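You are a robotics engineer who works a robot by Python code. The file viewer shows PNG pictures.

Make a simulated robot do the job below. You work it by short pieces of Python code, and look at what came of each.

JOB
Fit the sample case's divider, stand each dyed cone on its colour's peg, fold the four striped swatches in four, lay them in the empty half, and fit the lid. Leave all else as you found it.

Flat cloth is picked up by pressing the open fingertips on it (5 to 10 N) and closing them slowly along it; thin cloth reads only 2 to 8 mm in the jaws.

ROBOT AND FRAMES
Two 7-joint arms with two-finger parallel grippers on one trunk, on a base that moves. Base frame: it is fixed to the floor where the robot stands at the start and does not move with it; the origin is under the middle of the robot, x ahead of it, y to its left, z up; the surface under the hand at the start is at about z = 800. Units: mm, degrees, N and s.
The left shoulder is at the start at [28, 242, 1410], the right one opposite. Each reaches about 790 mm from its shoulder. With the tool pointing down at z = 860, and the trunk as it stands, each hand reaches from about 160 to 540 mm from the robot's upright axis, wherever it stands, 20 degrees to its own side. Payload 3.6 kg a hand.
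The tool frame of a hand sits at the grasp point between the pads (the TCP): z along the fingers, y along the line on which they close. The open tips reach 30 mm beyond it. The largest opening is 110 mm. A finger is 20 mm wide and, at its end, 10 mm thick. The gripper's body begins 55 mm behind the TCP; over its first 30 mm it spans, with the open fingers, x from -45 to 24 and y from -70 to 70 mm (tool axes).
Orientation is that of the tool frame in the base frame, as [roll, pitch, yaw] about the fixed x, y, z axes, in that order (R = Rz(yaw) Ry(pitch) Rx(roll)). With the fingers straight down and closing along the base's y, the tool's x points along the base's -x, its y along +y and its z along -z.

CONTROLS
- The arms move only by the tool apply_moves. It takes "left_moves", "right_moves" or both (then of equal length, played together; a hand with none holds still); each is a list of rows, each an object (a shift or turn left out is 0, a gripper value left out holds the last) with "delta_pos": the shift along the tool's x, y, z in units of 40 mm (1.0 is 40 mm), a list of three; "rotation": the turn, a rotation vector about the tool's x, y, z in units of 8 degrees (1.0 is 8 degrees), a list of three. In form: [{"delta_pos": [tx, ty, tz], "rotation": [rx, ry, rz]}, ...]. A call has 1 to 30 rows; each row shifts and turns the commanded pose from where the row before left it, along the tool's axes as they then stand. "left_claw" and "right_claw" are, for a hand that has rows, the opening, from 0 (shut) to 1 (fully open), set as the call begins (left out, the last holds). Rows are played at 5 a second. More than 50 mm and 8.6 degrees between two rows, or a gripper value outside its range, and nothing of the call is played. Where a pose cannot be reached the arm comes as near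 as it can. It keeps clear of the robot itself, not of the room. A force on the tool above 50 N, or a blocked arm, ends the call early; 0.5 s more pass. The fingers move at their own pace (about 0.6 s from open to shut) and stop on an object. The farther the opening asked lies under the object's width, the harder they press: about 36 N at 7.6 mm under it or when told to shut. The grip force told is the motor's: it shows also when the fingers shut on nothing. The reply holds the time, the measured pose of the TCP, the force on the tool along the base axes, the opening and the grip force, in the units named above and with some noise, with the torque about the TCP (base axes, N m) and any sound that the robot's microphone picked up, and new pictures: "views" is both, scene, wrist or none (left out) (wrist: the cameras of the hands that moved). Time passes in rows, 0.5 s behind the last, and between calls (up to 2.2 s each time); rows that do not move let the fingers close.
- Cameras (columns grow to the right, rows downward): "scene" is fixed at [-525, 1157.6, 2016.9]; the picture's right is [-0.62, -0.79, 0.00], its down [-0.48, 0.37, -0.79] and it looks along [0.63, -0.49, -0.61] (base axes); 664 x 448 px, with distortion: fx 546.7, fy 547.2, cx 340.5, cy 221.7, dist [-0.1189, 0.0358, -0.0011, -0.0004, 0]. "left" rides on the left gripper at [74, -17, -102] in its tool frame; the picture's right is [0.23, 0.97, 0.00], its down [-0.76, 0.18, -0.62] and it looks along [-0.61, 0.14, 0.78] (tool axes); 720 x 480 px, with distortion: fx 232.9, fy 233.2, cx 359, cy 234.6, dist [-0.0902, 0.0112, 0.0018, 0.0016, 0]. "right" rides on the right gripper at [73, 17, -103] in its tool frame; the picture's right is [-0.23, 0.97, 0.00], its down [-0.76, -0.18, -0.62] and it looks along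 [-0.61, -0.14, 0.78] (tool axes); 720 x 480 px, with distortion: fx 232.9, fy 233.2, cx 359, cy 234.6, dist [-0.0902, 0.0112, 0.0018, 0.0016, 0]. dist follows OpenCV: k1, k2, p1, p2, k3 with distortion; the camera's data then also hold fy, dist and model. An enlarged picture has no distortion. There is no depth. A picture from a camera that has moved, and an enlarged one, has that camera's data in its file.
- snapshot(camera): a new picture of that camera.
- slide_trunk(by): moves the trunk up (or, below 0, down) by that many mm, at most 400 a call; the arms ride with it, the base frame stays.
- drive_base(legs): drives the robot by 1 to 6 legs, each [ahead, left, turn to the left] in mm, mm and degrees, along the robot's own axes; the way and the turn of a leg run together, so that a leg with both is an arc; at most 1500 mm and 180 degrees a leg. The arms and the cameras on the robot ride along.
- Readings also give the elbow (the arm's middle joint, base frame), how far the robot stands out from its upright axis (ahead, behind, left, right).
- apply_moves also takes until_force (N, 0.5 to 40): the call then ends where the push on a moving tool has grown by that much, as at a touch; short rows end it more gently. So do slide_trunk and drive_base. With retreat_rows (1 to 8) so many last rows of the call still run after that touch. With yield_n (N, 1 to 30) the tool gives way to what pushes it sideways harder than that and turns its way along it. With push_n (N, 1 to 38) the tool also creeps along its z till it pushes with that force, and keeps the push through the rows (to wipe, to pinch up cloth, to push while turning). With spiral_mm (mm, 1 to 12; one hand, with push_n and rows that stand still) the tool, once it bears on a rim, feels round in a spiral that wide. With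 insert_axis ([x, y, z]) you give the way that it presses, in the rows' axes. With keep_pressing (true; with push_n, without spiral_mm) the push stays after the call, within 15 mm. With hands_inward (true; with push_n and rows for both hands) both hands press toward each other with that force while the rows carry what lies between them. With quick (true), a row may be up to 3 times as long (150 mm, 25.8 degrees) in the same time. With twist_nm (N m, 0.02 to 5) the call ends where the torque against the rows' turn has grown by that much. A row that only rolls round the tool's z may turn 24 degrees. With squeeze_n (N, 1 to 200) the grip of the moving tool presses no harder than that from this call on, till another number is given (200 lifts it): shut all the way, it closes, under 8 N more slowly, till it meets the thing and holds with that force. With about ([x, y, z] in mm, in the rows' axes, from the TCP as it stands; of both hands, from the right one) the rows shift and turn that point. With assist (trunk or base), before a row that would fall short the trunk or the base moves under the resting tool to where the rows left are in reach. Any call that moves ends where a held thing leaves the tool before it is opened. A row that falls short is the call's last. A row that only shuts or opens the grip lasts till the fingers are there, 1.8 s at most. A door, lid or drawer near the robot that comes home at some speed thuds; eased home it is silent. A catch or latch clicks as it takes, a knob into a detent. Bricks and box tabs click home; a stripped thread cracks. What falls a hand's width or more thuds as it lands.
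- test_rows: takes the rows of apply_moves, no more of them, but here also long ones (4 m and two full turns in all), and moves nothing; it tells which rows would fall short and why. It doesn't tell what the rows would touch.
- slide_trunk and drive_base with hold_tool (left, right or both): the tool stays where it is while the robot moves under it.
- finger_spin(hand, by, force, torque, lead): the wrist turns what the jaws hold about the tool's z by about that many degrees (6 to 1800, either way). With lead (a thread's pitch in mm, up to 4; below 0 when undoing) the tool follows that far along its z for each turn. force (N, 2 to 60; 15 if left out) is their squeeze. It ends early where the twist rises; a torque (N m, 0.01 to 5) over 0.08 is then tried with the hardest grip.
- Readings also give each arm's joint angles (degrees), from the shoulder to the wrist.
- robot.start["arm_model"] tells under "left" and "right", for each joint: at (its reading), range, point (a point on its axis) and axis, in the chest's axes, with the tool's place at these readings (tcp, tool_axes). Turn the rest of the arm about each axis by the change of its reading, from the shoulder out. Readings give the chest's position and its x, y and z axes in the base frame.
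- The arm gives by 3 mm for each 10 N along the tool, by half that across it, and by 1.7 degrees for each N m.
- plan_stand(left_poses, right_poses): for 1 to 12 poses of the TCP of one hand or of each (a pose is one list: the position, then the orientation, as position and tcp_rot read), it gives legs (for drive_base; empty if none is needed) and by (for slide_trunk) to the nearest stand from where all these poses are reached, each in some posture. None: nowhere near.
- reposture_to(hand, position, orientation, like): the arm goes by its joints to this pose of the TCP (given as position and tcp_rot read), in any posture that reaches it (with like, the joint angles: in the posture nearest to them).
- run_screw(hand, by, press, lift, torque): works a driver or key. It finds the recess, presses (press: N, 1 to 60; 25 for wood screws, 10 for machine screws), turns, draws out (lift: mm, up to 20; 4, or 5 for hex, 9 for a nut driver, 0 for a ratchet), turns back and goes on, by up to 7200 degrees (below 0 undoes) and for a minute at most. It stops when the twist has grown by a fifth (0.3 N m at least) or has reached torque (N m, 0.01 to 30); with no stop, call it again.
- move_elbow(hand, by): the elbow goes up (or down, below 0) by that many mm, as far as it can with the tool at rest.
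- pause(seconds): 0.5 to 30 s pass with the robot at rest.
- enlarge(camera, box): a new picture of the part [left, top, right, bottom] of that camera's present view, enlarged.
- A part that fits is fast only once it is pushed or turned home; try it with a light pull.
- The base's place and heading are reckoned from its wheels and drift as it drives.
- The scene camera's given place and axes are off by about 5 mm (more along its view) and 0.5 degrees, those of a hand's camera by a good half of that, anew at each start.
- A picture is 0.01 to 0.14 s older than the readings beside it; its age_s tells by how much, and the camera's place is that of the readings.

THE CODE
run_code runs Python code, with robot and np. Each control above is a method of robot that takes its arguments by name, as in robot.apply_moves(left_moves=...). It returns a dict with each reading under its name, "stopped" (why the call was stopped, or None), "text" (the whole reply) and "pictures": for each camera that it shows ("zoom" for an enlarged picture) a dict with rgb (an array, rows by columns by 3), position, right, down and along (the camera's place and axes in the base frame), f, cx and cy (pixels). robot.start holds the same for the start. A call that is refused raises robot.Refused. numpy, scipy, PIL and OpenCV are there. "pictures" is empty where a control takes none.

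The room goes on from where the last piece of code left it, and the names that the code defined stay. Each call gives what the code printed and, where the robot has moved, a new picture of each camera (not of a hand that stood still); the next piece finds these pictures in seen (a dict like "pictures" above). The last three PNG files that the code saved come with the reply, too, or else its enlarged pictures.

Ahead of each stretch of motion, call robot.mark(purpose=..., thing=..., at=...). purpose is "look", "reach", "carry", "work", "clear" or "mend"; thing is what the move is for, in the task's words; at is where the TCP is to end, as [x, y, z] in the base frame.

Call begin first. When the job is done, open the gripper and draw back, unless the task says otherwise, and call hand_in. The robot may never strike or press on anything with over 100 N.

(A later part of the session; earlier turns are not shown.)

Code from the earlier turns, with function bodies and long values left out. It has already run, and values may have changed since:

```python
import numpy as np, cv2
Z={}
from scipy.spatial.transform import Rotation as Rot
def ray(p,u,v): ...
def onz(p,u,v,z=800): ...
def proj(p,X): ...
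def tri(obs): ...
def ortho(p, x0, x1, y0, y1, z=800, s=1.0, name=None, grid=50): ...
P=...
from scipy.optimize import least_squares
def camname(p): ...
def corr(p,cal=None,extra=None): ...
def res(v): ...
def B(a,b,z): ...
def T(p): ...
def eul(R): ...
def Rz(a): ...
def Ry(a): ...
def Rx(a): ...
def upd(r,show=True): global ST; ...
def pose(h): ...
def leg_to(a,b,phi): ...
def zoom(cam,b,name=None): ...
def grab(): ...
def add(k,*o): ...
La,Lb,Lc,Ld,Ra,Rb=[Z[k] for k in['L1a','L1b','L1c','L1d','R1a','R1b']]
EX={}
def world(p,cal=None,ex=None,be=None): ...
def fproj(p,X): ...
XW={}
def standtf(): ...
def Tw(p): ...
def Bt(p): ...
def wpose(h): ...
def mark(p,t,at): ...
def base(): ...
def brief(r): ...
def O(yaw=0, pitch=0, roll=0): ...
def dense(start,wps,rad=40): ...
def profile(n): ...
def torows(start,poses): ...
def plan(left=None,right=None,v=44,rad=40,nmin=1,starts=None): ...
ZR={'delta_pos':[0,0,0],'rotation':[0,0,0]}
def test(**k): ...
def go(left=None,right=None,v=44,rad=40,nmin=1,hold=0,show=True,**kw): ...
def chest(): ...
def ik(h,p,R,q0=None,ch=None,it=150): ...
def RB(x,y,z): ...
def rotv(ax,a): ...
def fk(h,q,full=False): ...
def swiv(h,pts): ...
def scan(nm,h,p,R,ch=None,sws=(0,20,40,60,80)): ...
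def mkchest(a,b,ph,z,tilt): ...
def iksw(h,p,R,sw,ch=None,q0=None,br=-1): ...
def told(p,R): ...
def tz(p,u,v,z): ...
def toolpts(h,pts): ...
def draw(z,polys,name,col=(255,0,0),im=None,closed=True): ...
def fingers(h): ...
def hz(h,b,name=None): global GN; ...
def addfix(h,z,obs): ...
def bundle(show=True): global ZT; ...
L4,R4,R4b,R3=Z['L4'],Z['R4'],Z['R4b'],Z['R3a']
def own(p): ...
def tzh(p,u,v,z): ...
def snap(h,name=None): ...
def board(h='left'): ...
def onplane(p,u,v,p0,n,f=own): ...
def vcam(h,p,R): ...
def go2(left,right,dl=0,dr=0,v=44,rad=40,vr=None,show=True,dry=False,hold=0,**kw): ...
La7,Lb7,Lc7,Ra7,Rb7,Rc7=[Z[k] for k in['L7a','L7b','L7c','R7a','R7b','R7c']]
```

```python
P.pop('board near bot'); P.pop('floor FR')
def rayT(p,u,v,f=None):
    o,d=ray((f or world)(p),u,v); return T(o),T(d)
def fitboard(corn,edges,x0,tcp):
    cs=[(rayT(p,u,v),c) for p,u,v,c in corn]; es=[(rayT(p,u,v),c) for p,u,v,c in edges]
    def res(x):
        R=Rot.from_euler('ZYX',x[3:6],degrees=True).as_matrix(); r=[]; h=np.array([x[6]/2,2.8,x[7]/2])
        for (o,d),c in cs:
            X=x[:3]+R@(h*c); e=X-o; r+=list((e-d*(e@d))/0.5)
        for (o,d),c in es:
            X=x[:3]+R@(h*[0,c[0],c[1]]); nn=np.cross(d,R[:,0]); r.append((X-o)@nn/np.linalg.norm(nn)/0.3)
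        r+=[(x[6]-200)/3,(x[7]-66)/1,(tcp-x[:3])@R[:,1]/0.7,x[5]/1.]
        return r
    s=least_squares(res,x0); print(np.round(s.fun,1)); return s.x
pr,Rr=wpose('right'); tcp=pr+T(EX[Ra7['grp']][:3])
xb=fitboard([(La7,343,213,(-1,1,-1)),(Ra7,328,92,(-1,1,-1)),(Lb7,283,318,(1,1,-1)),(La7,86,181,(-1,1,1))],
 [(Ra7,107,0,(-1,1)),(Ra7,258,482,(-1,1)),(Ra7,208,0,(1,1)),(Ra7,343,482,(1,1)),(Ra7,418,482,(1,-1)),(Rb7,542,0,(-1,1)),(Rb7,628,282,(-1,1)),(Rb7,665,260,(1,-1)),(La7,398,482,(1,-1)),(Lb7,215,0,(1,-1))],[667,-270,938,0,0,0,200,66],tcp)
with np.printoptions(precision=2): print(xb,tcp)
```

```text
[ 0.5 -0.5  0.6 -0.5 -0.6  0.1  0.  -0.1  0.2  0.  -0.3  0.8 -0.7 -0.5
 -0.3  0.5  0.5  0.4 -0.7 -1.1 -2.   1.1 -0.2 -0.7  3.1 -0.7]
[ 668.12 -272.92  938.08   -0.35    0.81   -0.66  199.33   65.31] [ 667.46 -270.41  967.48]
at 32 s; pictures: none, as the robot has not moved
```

```python
Rb_=Rot.from_euler('ZYX',xb[3:6]*[1,1,0.7],degrees=True).as_matrix(); dR=Rz(0.42)@Rb_.T
pr,Rr=wpose('right')
def tcp_for(c): return np.array(c)+dR@(pr-xb[:3])
Rins=dR@Rr
p1=tcp_for([667.4,-268.6,925]); p2=tcp_for([667.4,-268.6,854.5+32.7]); print(p1,p2)
mark('carry','divider',tcp_for([667.4,-268.6,842]))
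r=go(right=[(p1,Rins),(p2,Rins)],v=8,rad=5,until_force=4)
Z['L8a']=hz('left',[255,65,345,125],'z0'); Z['L8b']=hz('left',[285,185,375,245],'z1'); Z['R8a']=hz('right',[280,0,385,70],'z2')
```

```text
[ 665.6 -263.7  955.1] [ 665.6 -263.7  917.3]
t 35.4 stopped: None
  left [701.4 -60.3 990.4] ypr [-27.6  -0.2 -44.8] F [-0.6  0.6  0.1] M [-16.  -3.   3.] w 88.0 g 0.1 q [10, 71, -12, 122, 126, -76, 56] el [ 638.  320. 1120.]
  right [ 665.7 -263.8  917.4] ypr [ 1.1 -0.8  0.7] F [-0.1 -0.5  0.3] M [ 6. -0.  0.] w 5.1 g 36.3 q [80, -2, -90, 73, 105, -102, 71] el [ 426. -429. 1137.]
  # right joints allow a turn about the tool's z of: [130.0, -240.0]
at 35 s; pictures: scene, right, z0.png, z1.png, z2.png
```

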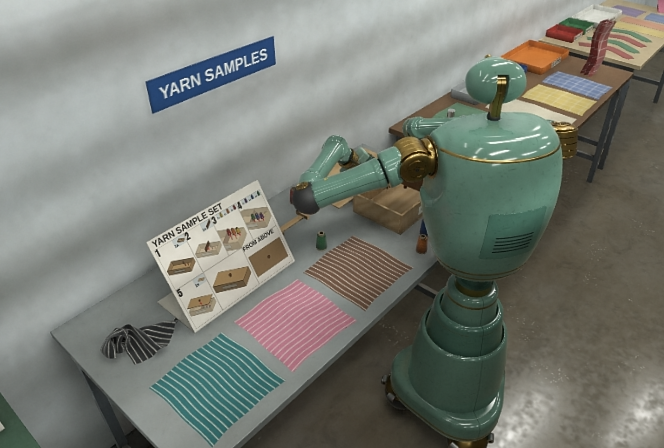

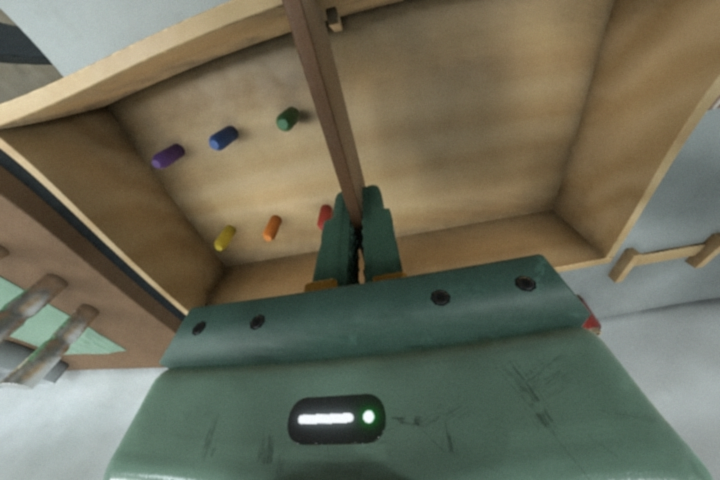

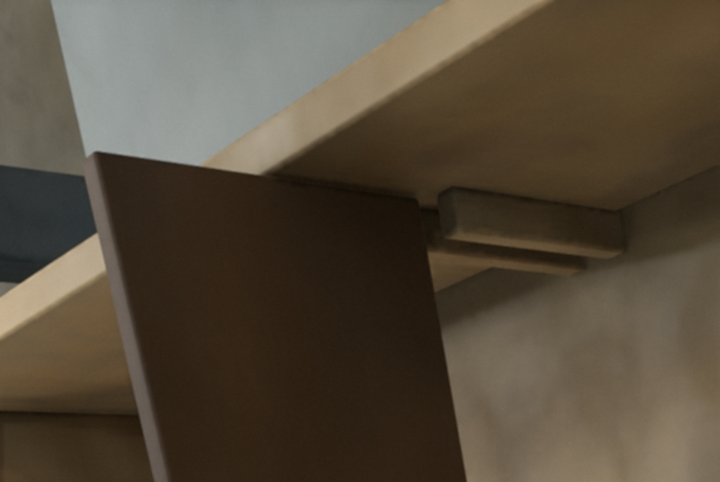

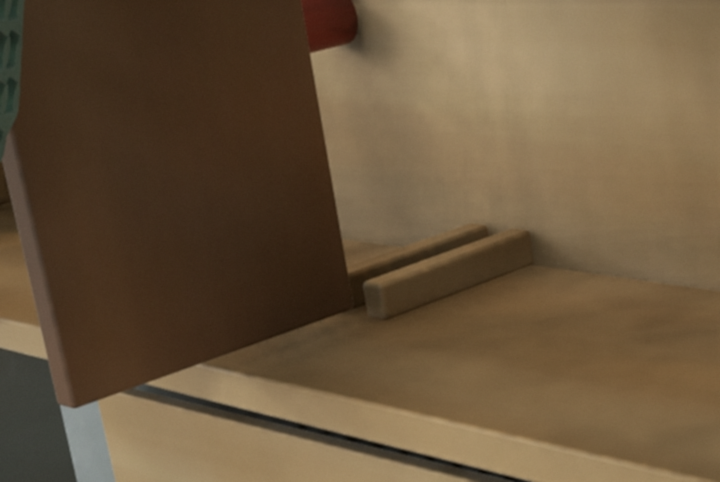

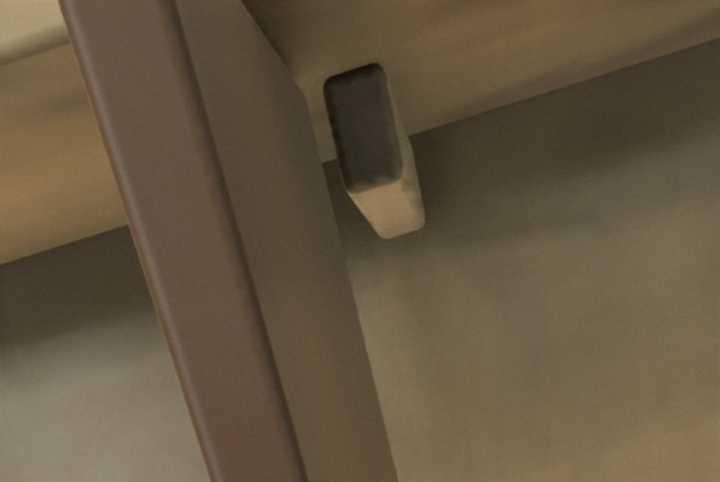

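```python
pr,Rr=wpose('right')
mark('work','divider',pr+[0,0,-46])
r=go(right=[(pr+[0,0,-50],Rins)],v=5,until_force=8,views='wrist')
Z['L8a']=hz('left',[255,65,345,125],'z0'); Z['L8b']=hz('left',[285,185,375,245],'z1')
```

```text
t 37.0 stopped: stopped in row 6 (right hand): the force on the tool changed by as much as was asked; the commanded pose now lies on the row's line, as far along as the tool got
  left [701.2 -60.3 990.5] ypr [-27.6  -0.2 -44.8] F [-0.6  1.  -0.1] M [-21.  -1.   3.] w 88.0 g 0.1 q [10, 71, -12, 122, 126, -76, 56] el [ 638.  320. 1120.]
  right [ 665.6 -263.3  905.9] ypr [ 1.1 -1.2  0.3] F [-1.3 -0.5  1. ] M [ 3. -4. -4.] w 5.1 g 35.6 q [78, -3, -90, 72, 103, -101, 70] el [ 425. -427. 1131.]
  # right joints allow a turn about the tool's z of: [130.0, -240.0]
  # stopped in row 6 (right hand): the force on the tool changed by as much as was asked; the commanded pose now lies on the row's line, as far along as the tool got
at 37 s; pictures: scene, right, z0.png, z1.png
```

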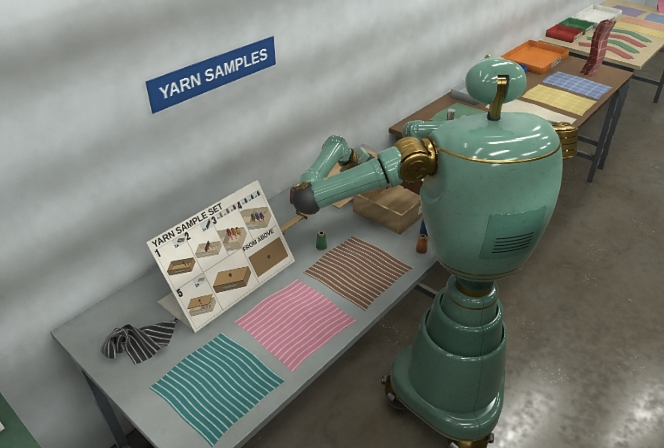

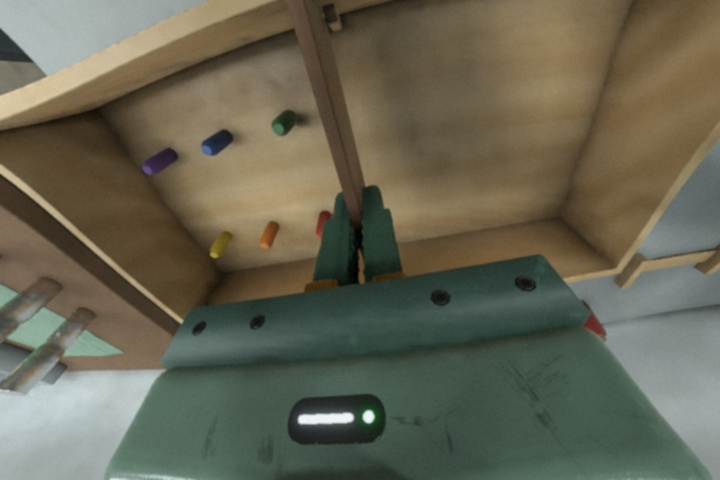

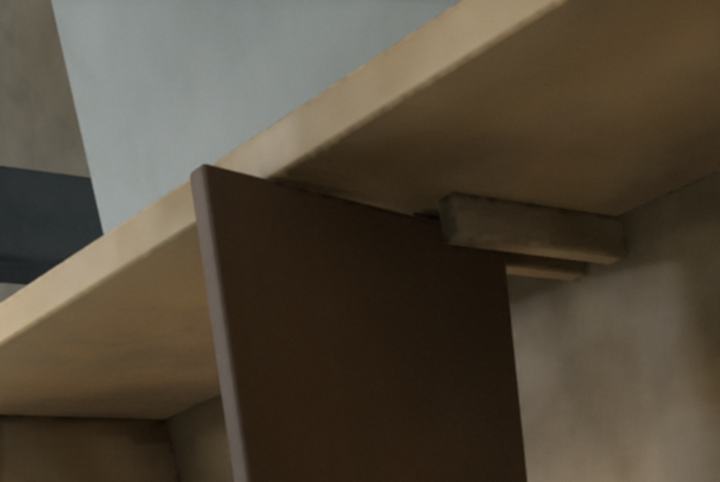

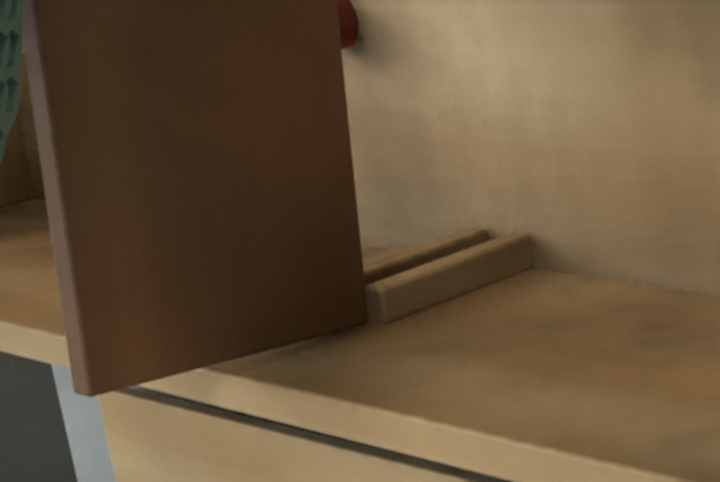

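```python
g7=La7['grp']
for k in['L8a','L8b']: Z[k]['grp']=g7
A8,B8=Z['L8a'],Z['L8b']
print('ribs',tz(B8,375,303,851.1),tz(A8,447,219,851.3))
for b in(-264.5,-265.5,-266.5):
    print(b,[onplane(p,u,v,np.array([0,b,0.]),np.array([0,1.,0]),world) for p,u,v in[(B8,367,323),(B8,91,394),(A8,205,165),(A8,505,250),(A8,526,482),(B8,337,0)]])
Z['R9a']=hz('right',[280,0,385,70],'z0'); Z['L9b']=hz('left',[310,200,355,230],'z1')
```

```text
ribs [ 765.6 -261.5  851.1] [ 570.5 -263.3  851.3]
-264.5 [array([ 770.1, -264.5,  851.7]), array([ 764.2, -264.5,  916.4]), array([ 567. , -264.5,  901.5]), array([ 574.3, -264.5,  836.9]), array([ 617.8, -264.5,  840.6]), array([ 704.9, -264.5,  846.3])]
-265.5 [array([ 770.5, -265.5,  850.9]), array([ 764.5, -265.5,  915.8]), array([ 566.6, -265.5,  900.9]), array([ 574. , -265.5,  836.1]), array([ 617.6, -265.5,  839.8]), array([ 705.1, -265.5,  845.6])]
-266.5 [array([ 770.8, -266.5,  850.1]), array([ 764.9, -266.5,  915.3]), array([ 566.3, -266.5,  900.3]), array([ 573.7, -266.5,  835.2]), array([ 617.5, -266.5,  839. ]), array([ 705.2, -266.5,  844.8])]
at 37 s; pictures: z0.png, z1.png
```

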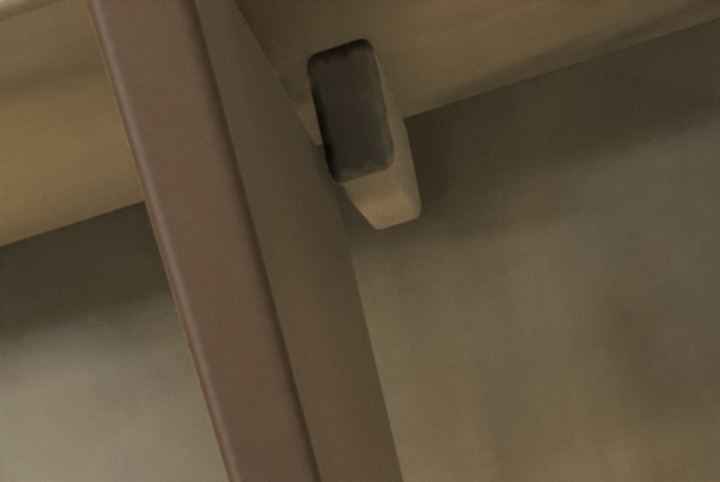

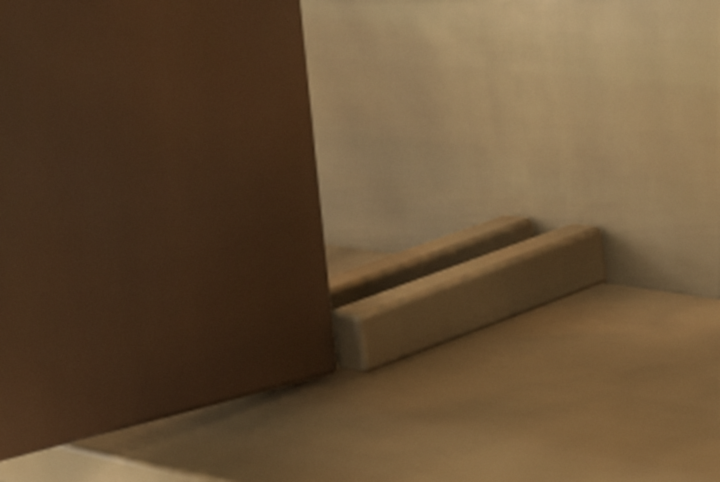

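```python
pr,Rr=wpose('right')
w1=(pr+[-1,-1.4,1.5],Rz(-0.25)@Rr)
piv=np.array([573.,-269,837.5]); dR2=Ry(4.5)
w2=(piv+dR2@(w1[0]-piv)+[-4.5,0,0],dR2@w1[1]); print(w2[0])
mark('mend','divider',w2[0])
r=go(right=[w1],v=3,hold=1,show=False)
r=go(right=[w2],v=4,until_force=3,views='wrist')
A8=hz('left',[255,65,345,125],'z0'); B8=hz('left',[285,185,375,245],'z1'); A8['grp']=B8['grp']=g7
```

```text
[ 665.3 -264.7  900. ]
t 39.4 stopped: None
  left [701.6 -60.3 990.3] ypr [-27.6  -0.1 -44.8] F [-0.7  0.8  0.1] M [-18.  -3.   4.] w 88.0 g 0.0 q [10, 71, -12, 122, 126, -76, 56] el [ 638.  320. 1120.]
  right [ 665.4 -264.9  900.5] ypr [0.9 3.2 0.6] F [ 2.9 -0.   0.1] M [1. 3. 1.] w 5.1 g 35.8 q [78, -5, -91, 66, 108, -104, 68] el [ 431. -415. 1131.]
  # right joints allow a turn about the tool's z of: [130.0, -240.0]
at 39 s; pictures: scene, right, z0.png, z1.png
```

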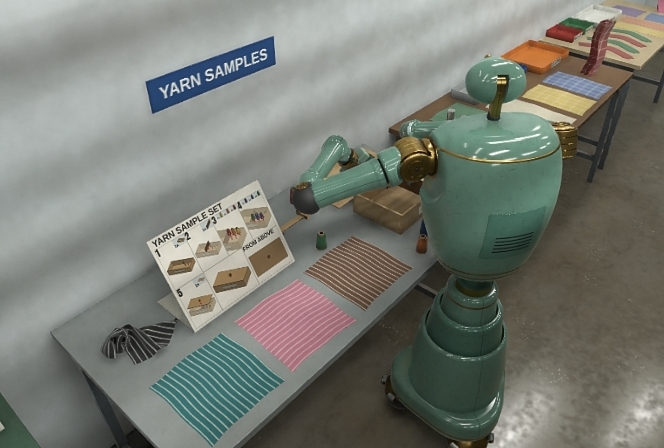

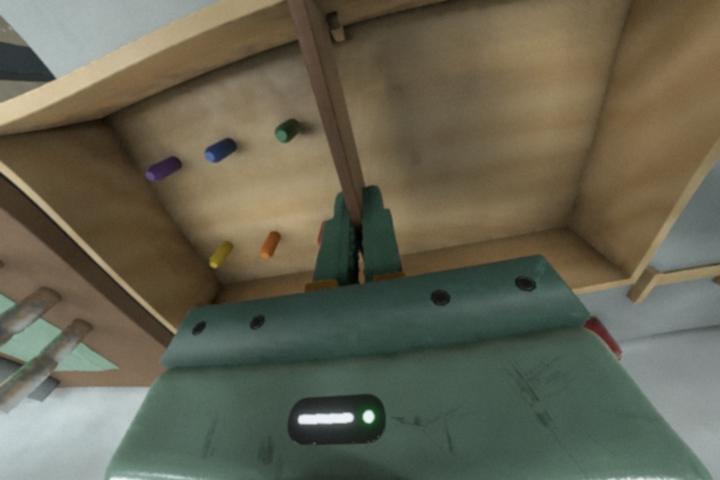

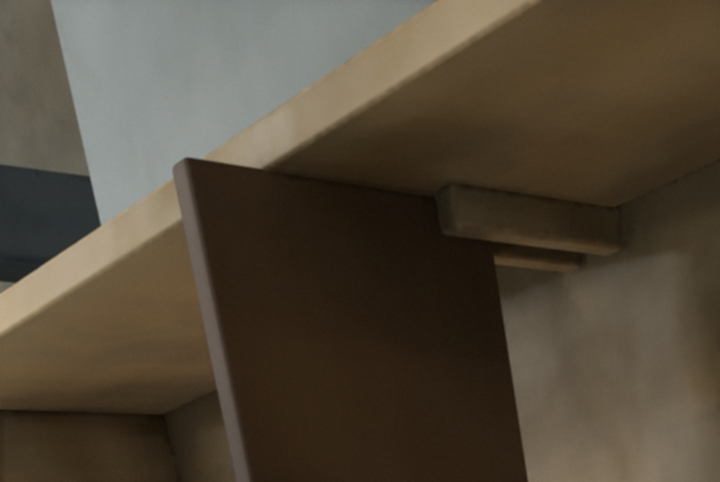

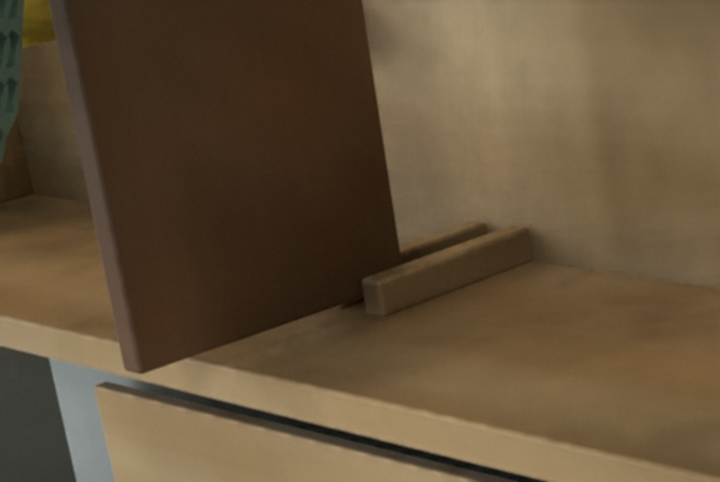

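```python
pr,Rr=wpose('right')
mark('work','divider',pr+[1,0,-29])
r=go(right=[(pr+[1.2,0,-6],Rr),(pr+[1.2,0,-40],Rr)],v=5,rad=2,until_force=20,views='wrist')
A8=hz('left',[255,65,345,125],'z0'); B8=hz('left',[285,185,375,245],'z1'); A8['grp']=B8['grp']=g7
```

```text
t 42.2 stopped: stopped in row 11 (right hand): the force on the tool changed by as much as was asked; the commanded pose now lies on the row's line, as far along as the tool got
  left [701.1 -60.2 990.5] ypr [-27.6  -0.2 -44.8] F [-0.5  0.8  0.1] M [-18.  -1.   3.] w 88.0 g 0.1 q [10, 71, -12, 122, 126, -76, 56] el [ 638.  320. 1120.]
  right [ 666.2 -264.4  870. ] ypr [0.8 3.5 0.5] F [ 1.1 -0.7  2.1] M [ 1.  4. -3.] w 5.1 g 36.5 q [75, -6, -91, 62, 104, -101, 65] el [ 429. -404. 1114.]
  # right joints allow a turn about the tool's z of: [110.0, -230.0]
  # stopped in row 11 (right hand): the force on the tool changed by as much as was asked; the commanded pose now lies on the row's line, as far along as the tool got
at 42 s; pictures: scene, right, z0.png, z1.png
```

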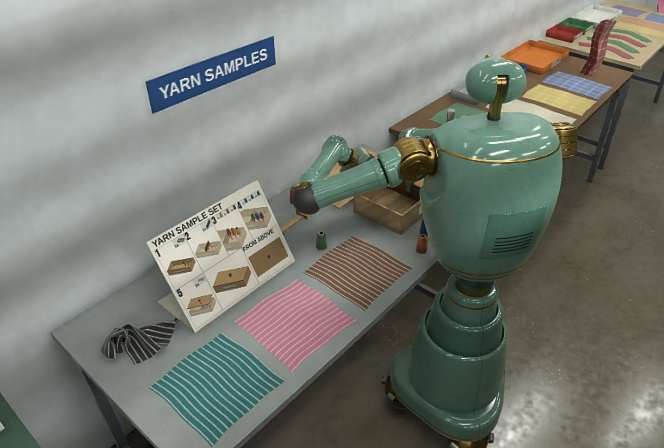

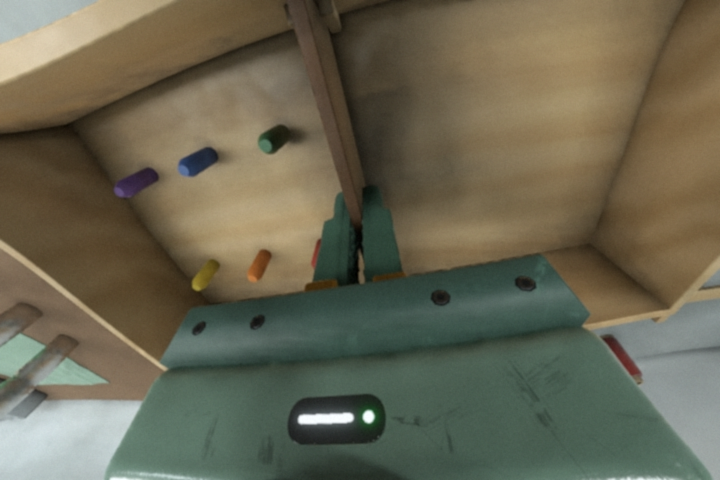

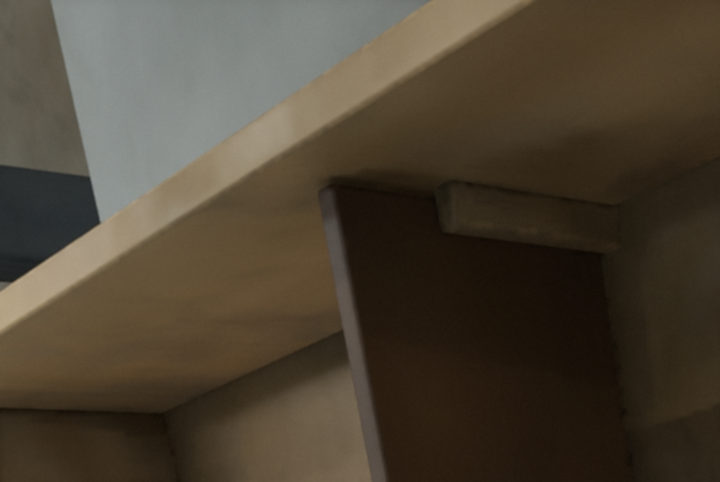

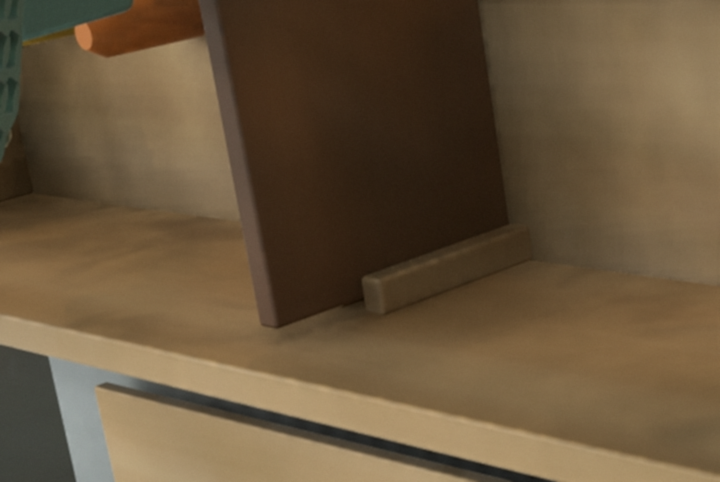

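```python
pr,Rr=wpose('right')
mark('work','divider',pr+[0,0,3])
r=go(right=[(pr+[0,0,4],Rr)],v=1.5,until_force=3,hold=2)
A9=hz('left',[255,65,345,125],'z0'); B9=hz('left',[285,185,375,245],'z1')
```

```text
t 43.4 stopped: None
  left [701.5 -60.1 990.4] ypr [-27.6  -0.2 -44.8] F [-0.4  0.9 -0.1] M [-20.   1.   1.] w 88.0 g 0.0 q [10, 71, -12, 122, 126, -76, 56] el [ 638.  320. 1120.]
  right [ 665.2 -265.   871.9] ypr [0.7 3.4 0.6] F [ 1.6  1.2 -0.2] M [  1.  -6. -11.] w 5.1 g 36.3 q [75, -6, -91, 63, 104, -101, 65] el [ 428. -406. 1115.]
  # right joints allow a turn about the tool's z of: [110.0, -240.0]
at 43 s; pictures: scene, z0.png, z1.png
```

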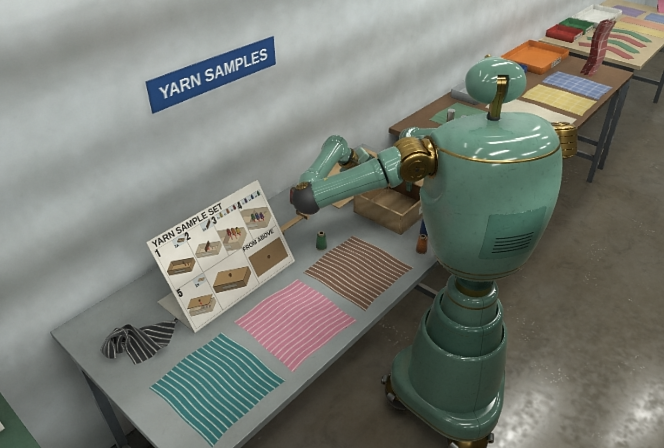

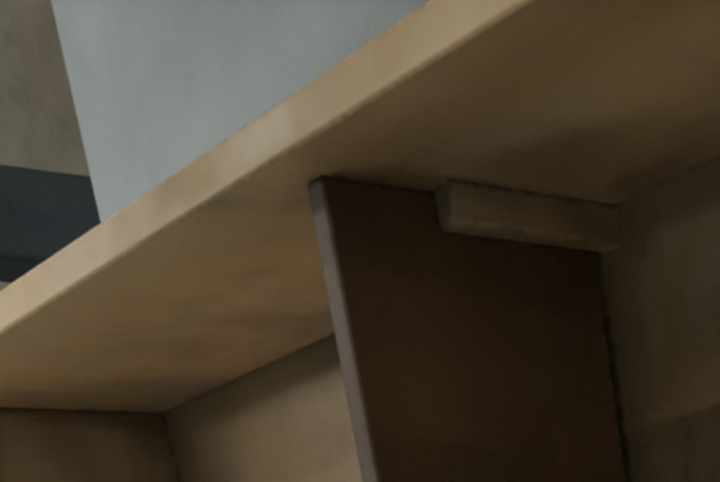

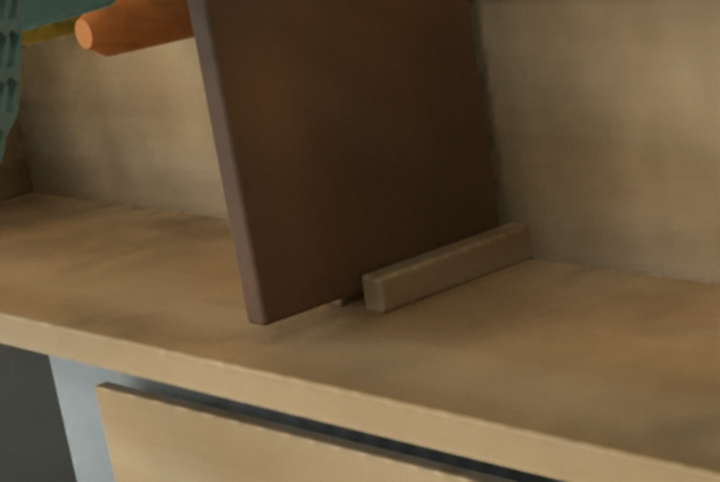

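```python
pr,Rr=wpose('right')
mark('work','divider',pr+[2.5,0.5,-3])
r=go(right=[(pr+[2.6,0.6,0.5],Rz(-0.3)@Rr)],v=3,hold=1)
r=upd(robot.apply_moves(right_moves=[ZR]*8,push_n=32))
pr,Rr=wpose('right')
A9=hz('left',[255,65,345,125],'z0'); B9=hz('left',[285,185,375,245],'z1')
```

```text
t 43.9 stopped: None
  left [701.4 -60.4 990.4] ypr [-27.7  -0.2 -44.8] F [-0.5  0.8  0.1] M [-18.  -1.   3.] w 88.0 g 0.1 q [10, 71, -12, 122, 126, -76, 56] el [ 638.  320. 1120.]
  right [ 667.1 -264.   873.7] ypr [0.7 3.6 0.4] F [ 0.2 -0.1 -0.1] M [-10.   8.  -6.] w 5.1 g 36.0 q [75, -7, -91, 62, 104, -102, 65] el [ 429. -404. 1116.]
  # right joints allow a turn about the tool's z of: [110.0, -230.0]
t 45.9 stopped: None
  left [700.1 -59.5 990.9] ypr [-27.6  -0.2 -44.8] F [-0.6  0.7  0. ] M [-18.  -1.   4.] w 88.0 g 0.0 q [10, 70, -12, 122, 126, -76, 56] el [ 638.  320. 1119.]
  right [ 667.8 -263.9  864.7] ypr [0.7 3.1 0.3] F [ 0.6 -2.1 27.9] M [-15.   4.  -6.] w 5.5 g 35.9 q [74, -7, -91, 60, 103, -100, 64] el [ 429. -399. 1111.]
  # right joints allow a turn about the tool's z of: [110.0, -230.0]
at 46 s; pictures: scene, right, z0.png, z1.png
```

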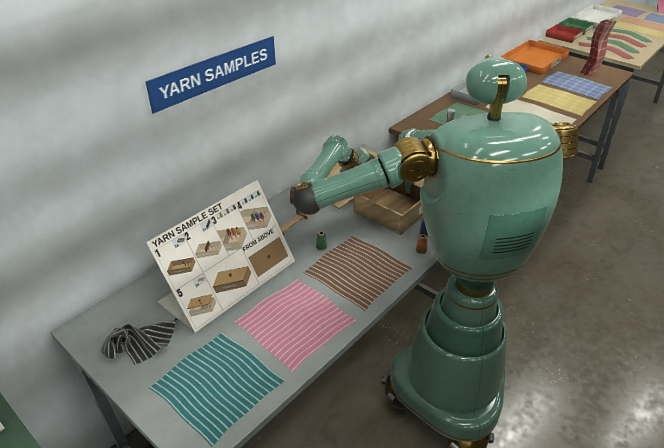

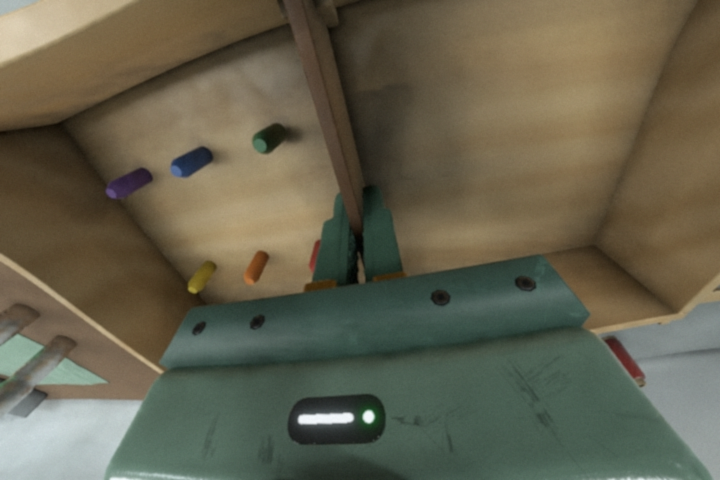

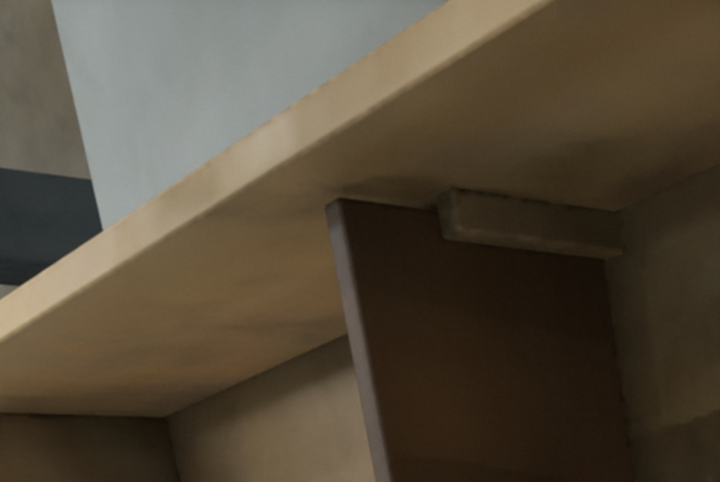

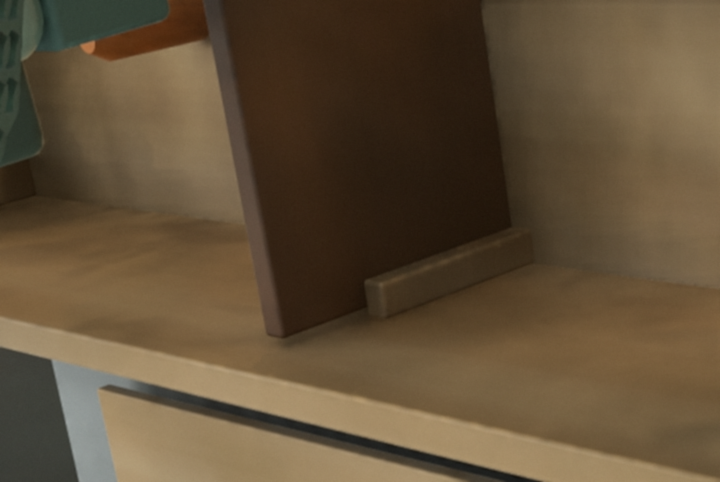

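```python
def rel(h,d,n=1,**kw):
    p,R=wpose(h); row={'delta_pos':[float(x) for x in R.T@np.array(d,float)/40/n],'rotation':[0,0,0]}
    hold=kw.pop('hold',0); show=kw.pop('show',True)
    return upd(robot.apply_moves(**{h+'_moves':[row]*n+[ZR]*hold},**kw),show)
r=rel('right',[0,0,8],2,hold=1)
r=rel('right',[0,0,3.5],3,until_force=4,hold=1)
A9=hz('left',[255,65,345,125],'z0'); B9=hz('left',[285,185,375,245],'z1')
```

```text
t 46.6 stopped: None
  left [701.5 -60.  990.7] ypr [-27.6  -0.2 -44.8] F [-0.6  0.6 -0.2] M [-18.  -0.   2.] w 88.0 g 0.1 q [10, 71, -12, 122, 126, -76, 56] el [ 638.  320. 1120.]
  right [ 667.8 -264.   864.7] ypr [0.7 3.1 0.4] F [ 3.8 -0.9  8.7] M [ -5. -14.  -6.] w 5.1 g 36.0 q [74, -7, -91, 61, 103, -100, 64] el [ 428. -401. 1111.]
  # right joints allow a turn about the tool's z of: [110.0, -230.0]
t 48.1 stopped: None
  left [701.2 -60.3 990.8] ypr [-27.7  -0.2 -44.8] F [-0.5  0.7 -0.1] M [-19.   0.   2.] w 88.0 g 0.1 q [10, 71, -12, 122, 126, -76, 56] el [ 638.  320. 1120.]
  right [ 666.1 -264.3  864.8] ypr [0.7 3.2 0.4] F [-1.1 -0.6  3. ] M [-15. -29. -12.] w 5.1 g 36.6 q [74, -7, -91, 61, 103, -100, 64] el [ 427. -402. 1110.]
  # right joints allow a turn about the tool's z of: [110.0, -230.0]
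at 48 s; pictures: scene, z0.png, z1.png
```

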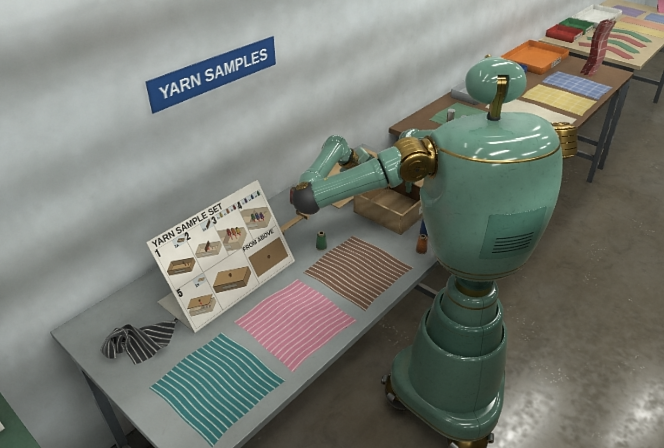

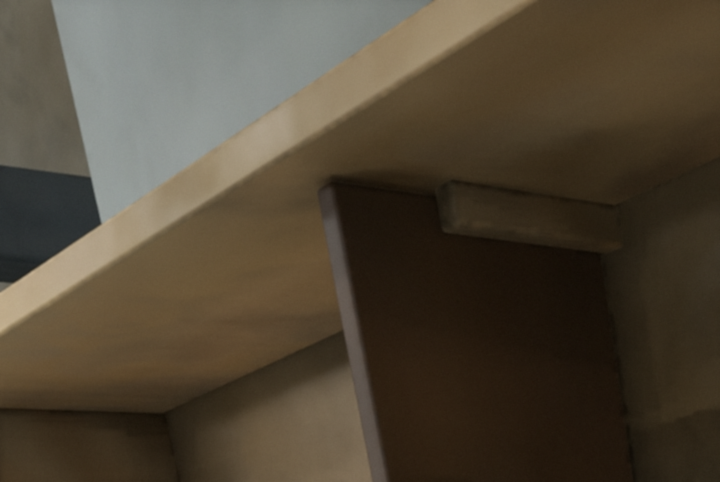

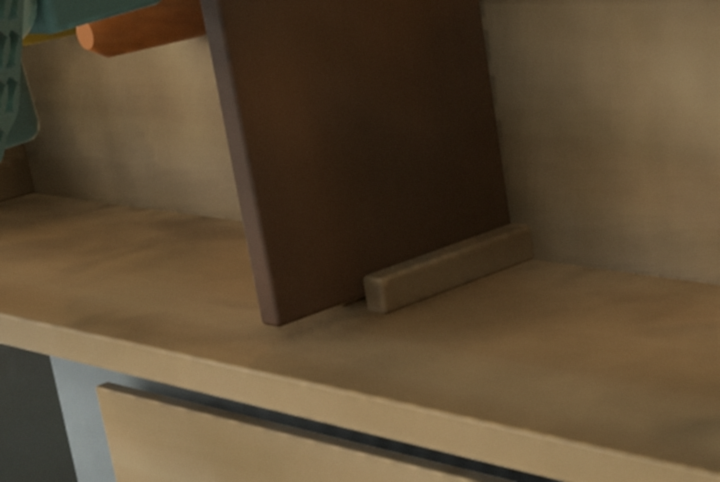

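```python
r=rel('right',[0,0,4.5],3,until_force=8,hold=1)
A9=hz('left',[255,65,345,125],'z0'); B9=hz('left',[285,185,375,245],'z1')
```

```text
t 49.8 stopped: None
  left [701.7 -60.4 990.5] ypr [-27.6  -0.2 -44.8] F [-0.6  0.6  0. ] M [-16.  -0.   2.] w 88.0 g 0.1 q [10, 71, -12, 122, 126, -76, 56] el [ 638.  320. 1120.]
  right [ 665.7 -263.7  868.8] ypr [0.6 3.6 0.4] F [ 0.8 -1.8 -0.2] M [ -5.  -1. -14.] w 5.1 g 35.7 q [75, -7, -91, 62, 104, -101, 65] el [ 428. -403. 1113.]
  # right joints allow a turn about the tool's z of: [110.0, -230.0]
at 50 s; pictures: scene, right, z0.png, z1.png
```

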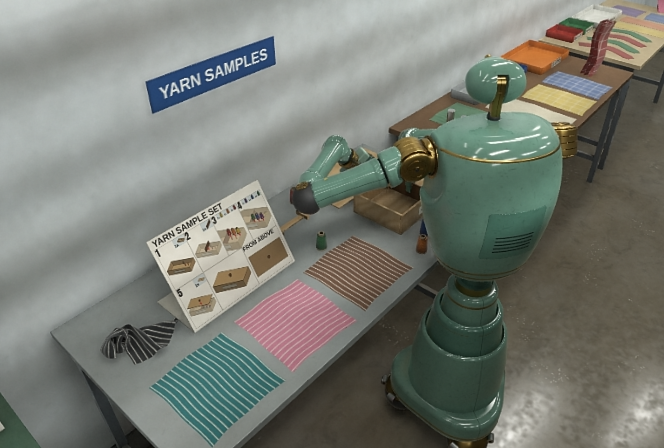

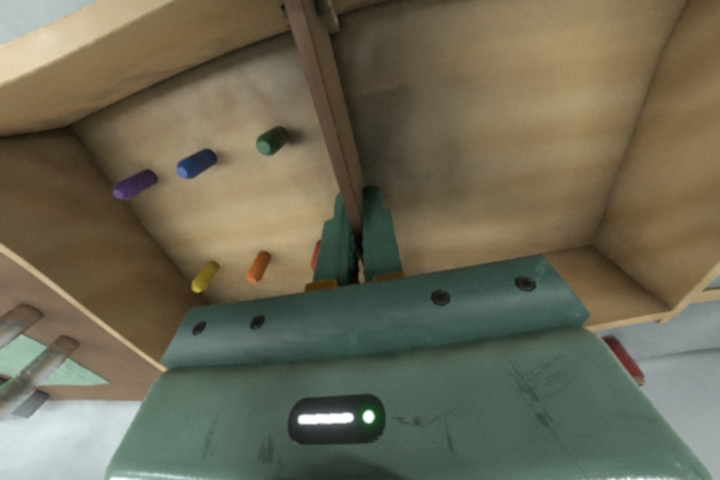

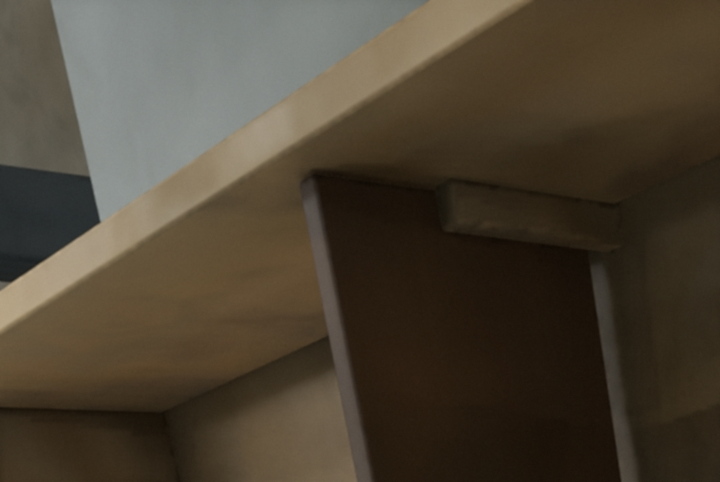

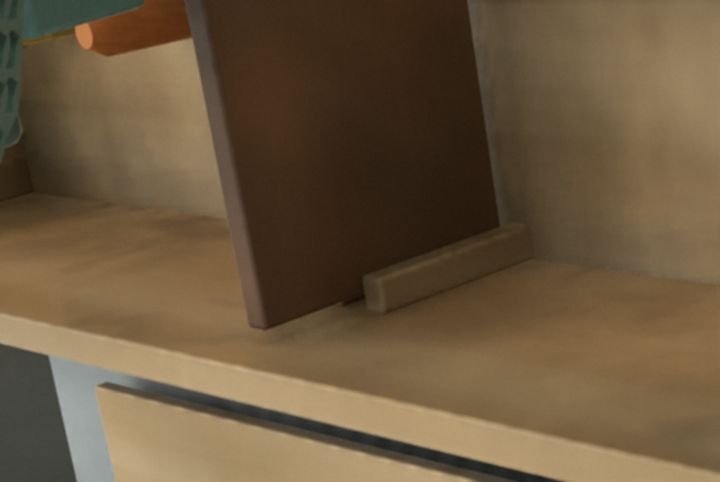

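```python
mark('work','divider',(667,-264,865))
r=rel('right',[1.2,-0.3,-9],4,until_force=10,show=True)
mark('clear','divider',(510,-520,1010))
r=upd(robot.apply_moves(right_moves=[ZR]*2,right_claw=0.3),False)
print('strut',tz(R4b,258,145,803),tz(R3,210,167,803),tri([(world(R4b),417,56),(world(R3),297,113)]))
print(T(tri([(world(R4b),417,56),(world(R3),297,113)])[0]))
def grip(c,R,back=15): return np.array(c,float)-back*R[:,2]
for hd,tl in[(70,50),(75,45),(60,55)]:
    R=O(hd,tl); scan(f'purple {hd} {tl}','left',grip((975,382,852),R),R,sws=(-20,0,20,40))
for hd in(-90,-70):
    R=O(hd,48); scan(f'peg {hd}','left',grip((620,-430,862),R),R,sws=(20,40,60))
R=O(-10,15); scan('red','left',grip((985,38,848),R),R,sws=(0,40))
R=O(-45,15); scan('redpeg','left',grip((716,-313,858),R),R,sws=(20,60))
```

```text
t 51.3 stopped: stopped in row 4 (right hand): the force on the tool changed by as much as was asked; the commanded pose now lies on the row's line, as far along as the tool got
  left [701.3 -60.1 990.6] ypr [-27.6  -0.2 -44.8] F [-0.7  1.   0.1] M [-19.  -1.   4.] w 88.0 g 0.1 q [10, 71, -12, 122, 126, -76, 56] el [ 638.  320. 1120.]
  right [ 667.2 -263.5  864.5] ypr [0.5 3.1 0.3] F [ 0.1 -0.9  2.1] M [-13.   8.  -7.] w 5.1 g 36.0 q [74, -7, -91, 61, 102, -100, 64] el [ 429. -401. 1110.]
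  # right joints allow a turn about the tool's z of: [110.0, -230.0]
  # stopped in row 4 (right hand): the force on the tool changed by as much as was asked; the commanded pose now lies on the row's line, as far along as the tool got
strut [925.4 377.1 803. ] [922.1 376.5 803. ] (array([764.1, 454.1, 966.2]), [1.5, 1.5])
[839.9 290.9 966.2]
purple 70 50 left [971. 371. 862.]
   sw -20 [37, 23, 55, 57, -33, -72, 77] err 0 margin 46 el [652. 130. 997.]
   sw 0 [30, 29, 41, 57, -16, -81, 88] err 0 margin 52 el [640. 169. 994.]
   sw 20 [24, 37, 26, 57, 1, -87, 99] err 0 margin 55 el [ 634.  208. 1004.]
   sw 40 [20, 46, 11, 57, 17, -91, 111] err 0 margin 55 el [ 635.  243. 1025.]
purple 75 45 left [972. 372. 863.]
   sw -20 [40, 27, 54, 52, -29, -78, 82] err 0 margin 50 el [ 668.  139. 1014.]
   sw 0 [33, 32, 39, 52, -11, -86, 92] err 0 margin 50 el [ 657.  173. 1011.]
   sw 20 [28, 40, 24, 52, 7, -92, 103] err 0 margin 50 el [ 651.  208. 1020.]
   sw 40 [25, 48, 8, 52, 24, -94, 113] err 0 margin 50 el [ 651.  239. 1039.]
purple 60 55 left [969. 371. 861.]
   sw -20 [32, 19, 58, 66, -34, -60, 64] err 0 margin 42 el [625. 122. 975.]
   sw 0 [24, 25, 44, 66, -19, -70, 76] err 0 margin 48 el [610. 167. 971.]
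   sw 20 [16, 33, 31, 66, -5, -78, 90] err 0 margin 56 el [603. 213. 983.]
   sw 40 [11, 43, 17, 66, 9, -83, 103] err 0 margin 64 el [ 605.  254. 1007.]
peg -90 left [ 620. -419.  872.]
   sw 20 [31, -1, -40, 86, 45, -68, 4] err 0 margin 22 el [548.  -1. 952.]
   sw 40 [40, 8, -55, 86, 48, -60, 16] err 0 margin 31 el [605.  11. 977.]
   sw 60 [52, 14, -73, 86, 49, -51, 29] err 0 margin 37 el [ 654.    9. 1017.]
peg -70 left [ 616. -420.  872.]
   sw 20 [28, -3, -46, 89, 22, -70, 35] err 0 margin 20 el [530.  -5. 947.]
   sw 40 [39, 5, -61, 89, 26, -68, 51] err 0 margin 28 el [590.   0. 972.]
   sw 60 [52, 10, -77, 89, 30, -65, 67] err 0 margin 33 el [ 641.   -7. 1013.]
red left [981.  39. 862.]
   sw 0 [39, 19, 21, 69, 39, -111, 34] err 0 margin 42 el [651.  87. 995.]
   sw 40 [37, 40, -11, 69, 66, -100, 51] err 0 margin 63 el [ 674.  177. 1032.]
redpeg left [ 713. -310.  872.]
   sw 20 [38, 0, -33, 86, 53, -122, 66] err 0 margin 23 el [580. -16. 973.]
   sw 60 [58, 17, -66, 86, 74, -104, 82] err 0 margin 40 el [ 679.   14. 1044.]
at 52 s; pictures: scene, right
```

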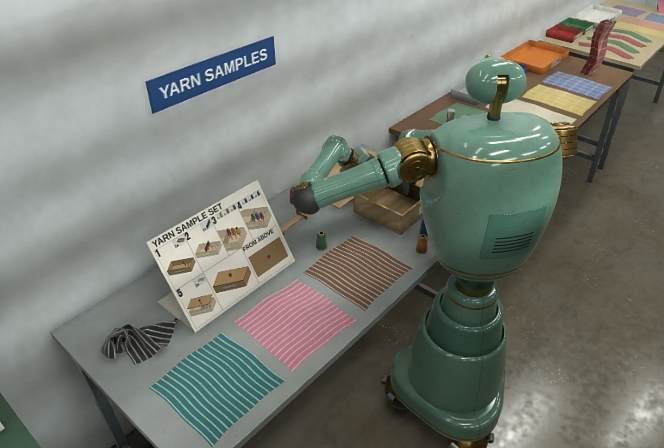

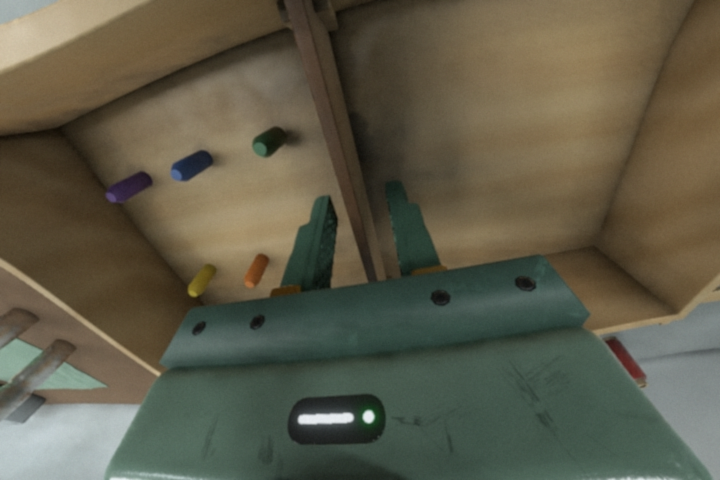

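```python
pr,Rr=wpose('right')
Rred=O(-5,15); gred=grip((985,38,848),Rred)
WR=[(pr+[0,0,70],Rr),((590,-400,1000),O(-12,0,5)),((510,-530,1010),O(-25,0,10))]
WL=[(gred-75*Rred[:,2],Rred)]
if go2(WL,WR,dl=1,dry=True):
    mark('reach','red cone',gred)
    r=go2(WL,WR,dl=1,left_claw=0.58)
    z=hz('left',[270,130,450,270],'z0'); Z['Lred']=z
```

```text
11 every row is in reach
t 54.7 stopped: None
  left [961.3  39.9 935. ] ypr [ -5.2 -14.7  -0.1] F [0.7 1.1 0.7] M [-14.  13.  -6.] w 63.8 g 0.1 q [45, 58, -33, 83, 86, -102, 73] el [ 695.  235. 1102.]
  right [ 510.5 -530.6 1011. ] ypr [-24.9  -0.2  10.1] F [0.1 0.2 0.3] M [-4.  2.  0.] w 33.2 g 0.1 q [86, 50, -80, 100, 124, -104, 71] el [ 209. -598. 1190.]
  # left joints allow a turn about the tool's z of: [240.0, -100.0]
  # right joints allow a turn about the tool's z of: [110.0, -270.0]
at 55 s; pictures: scene, right, left, z0.png
```

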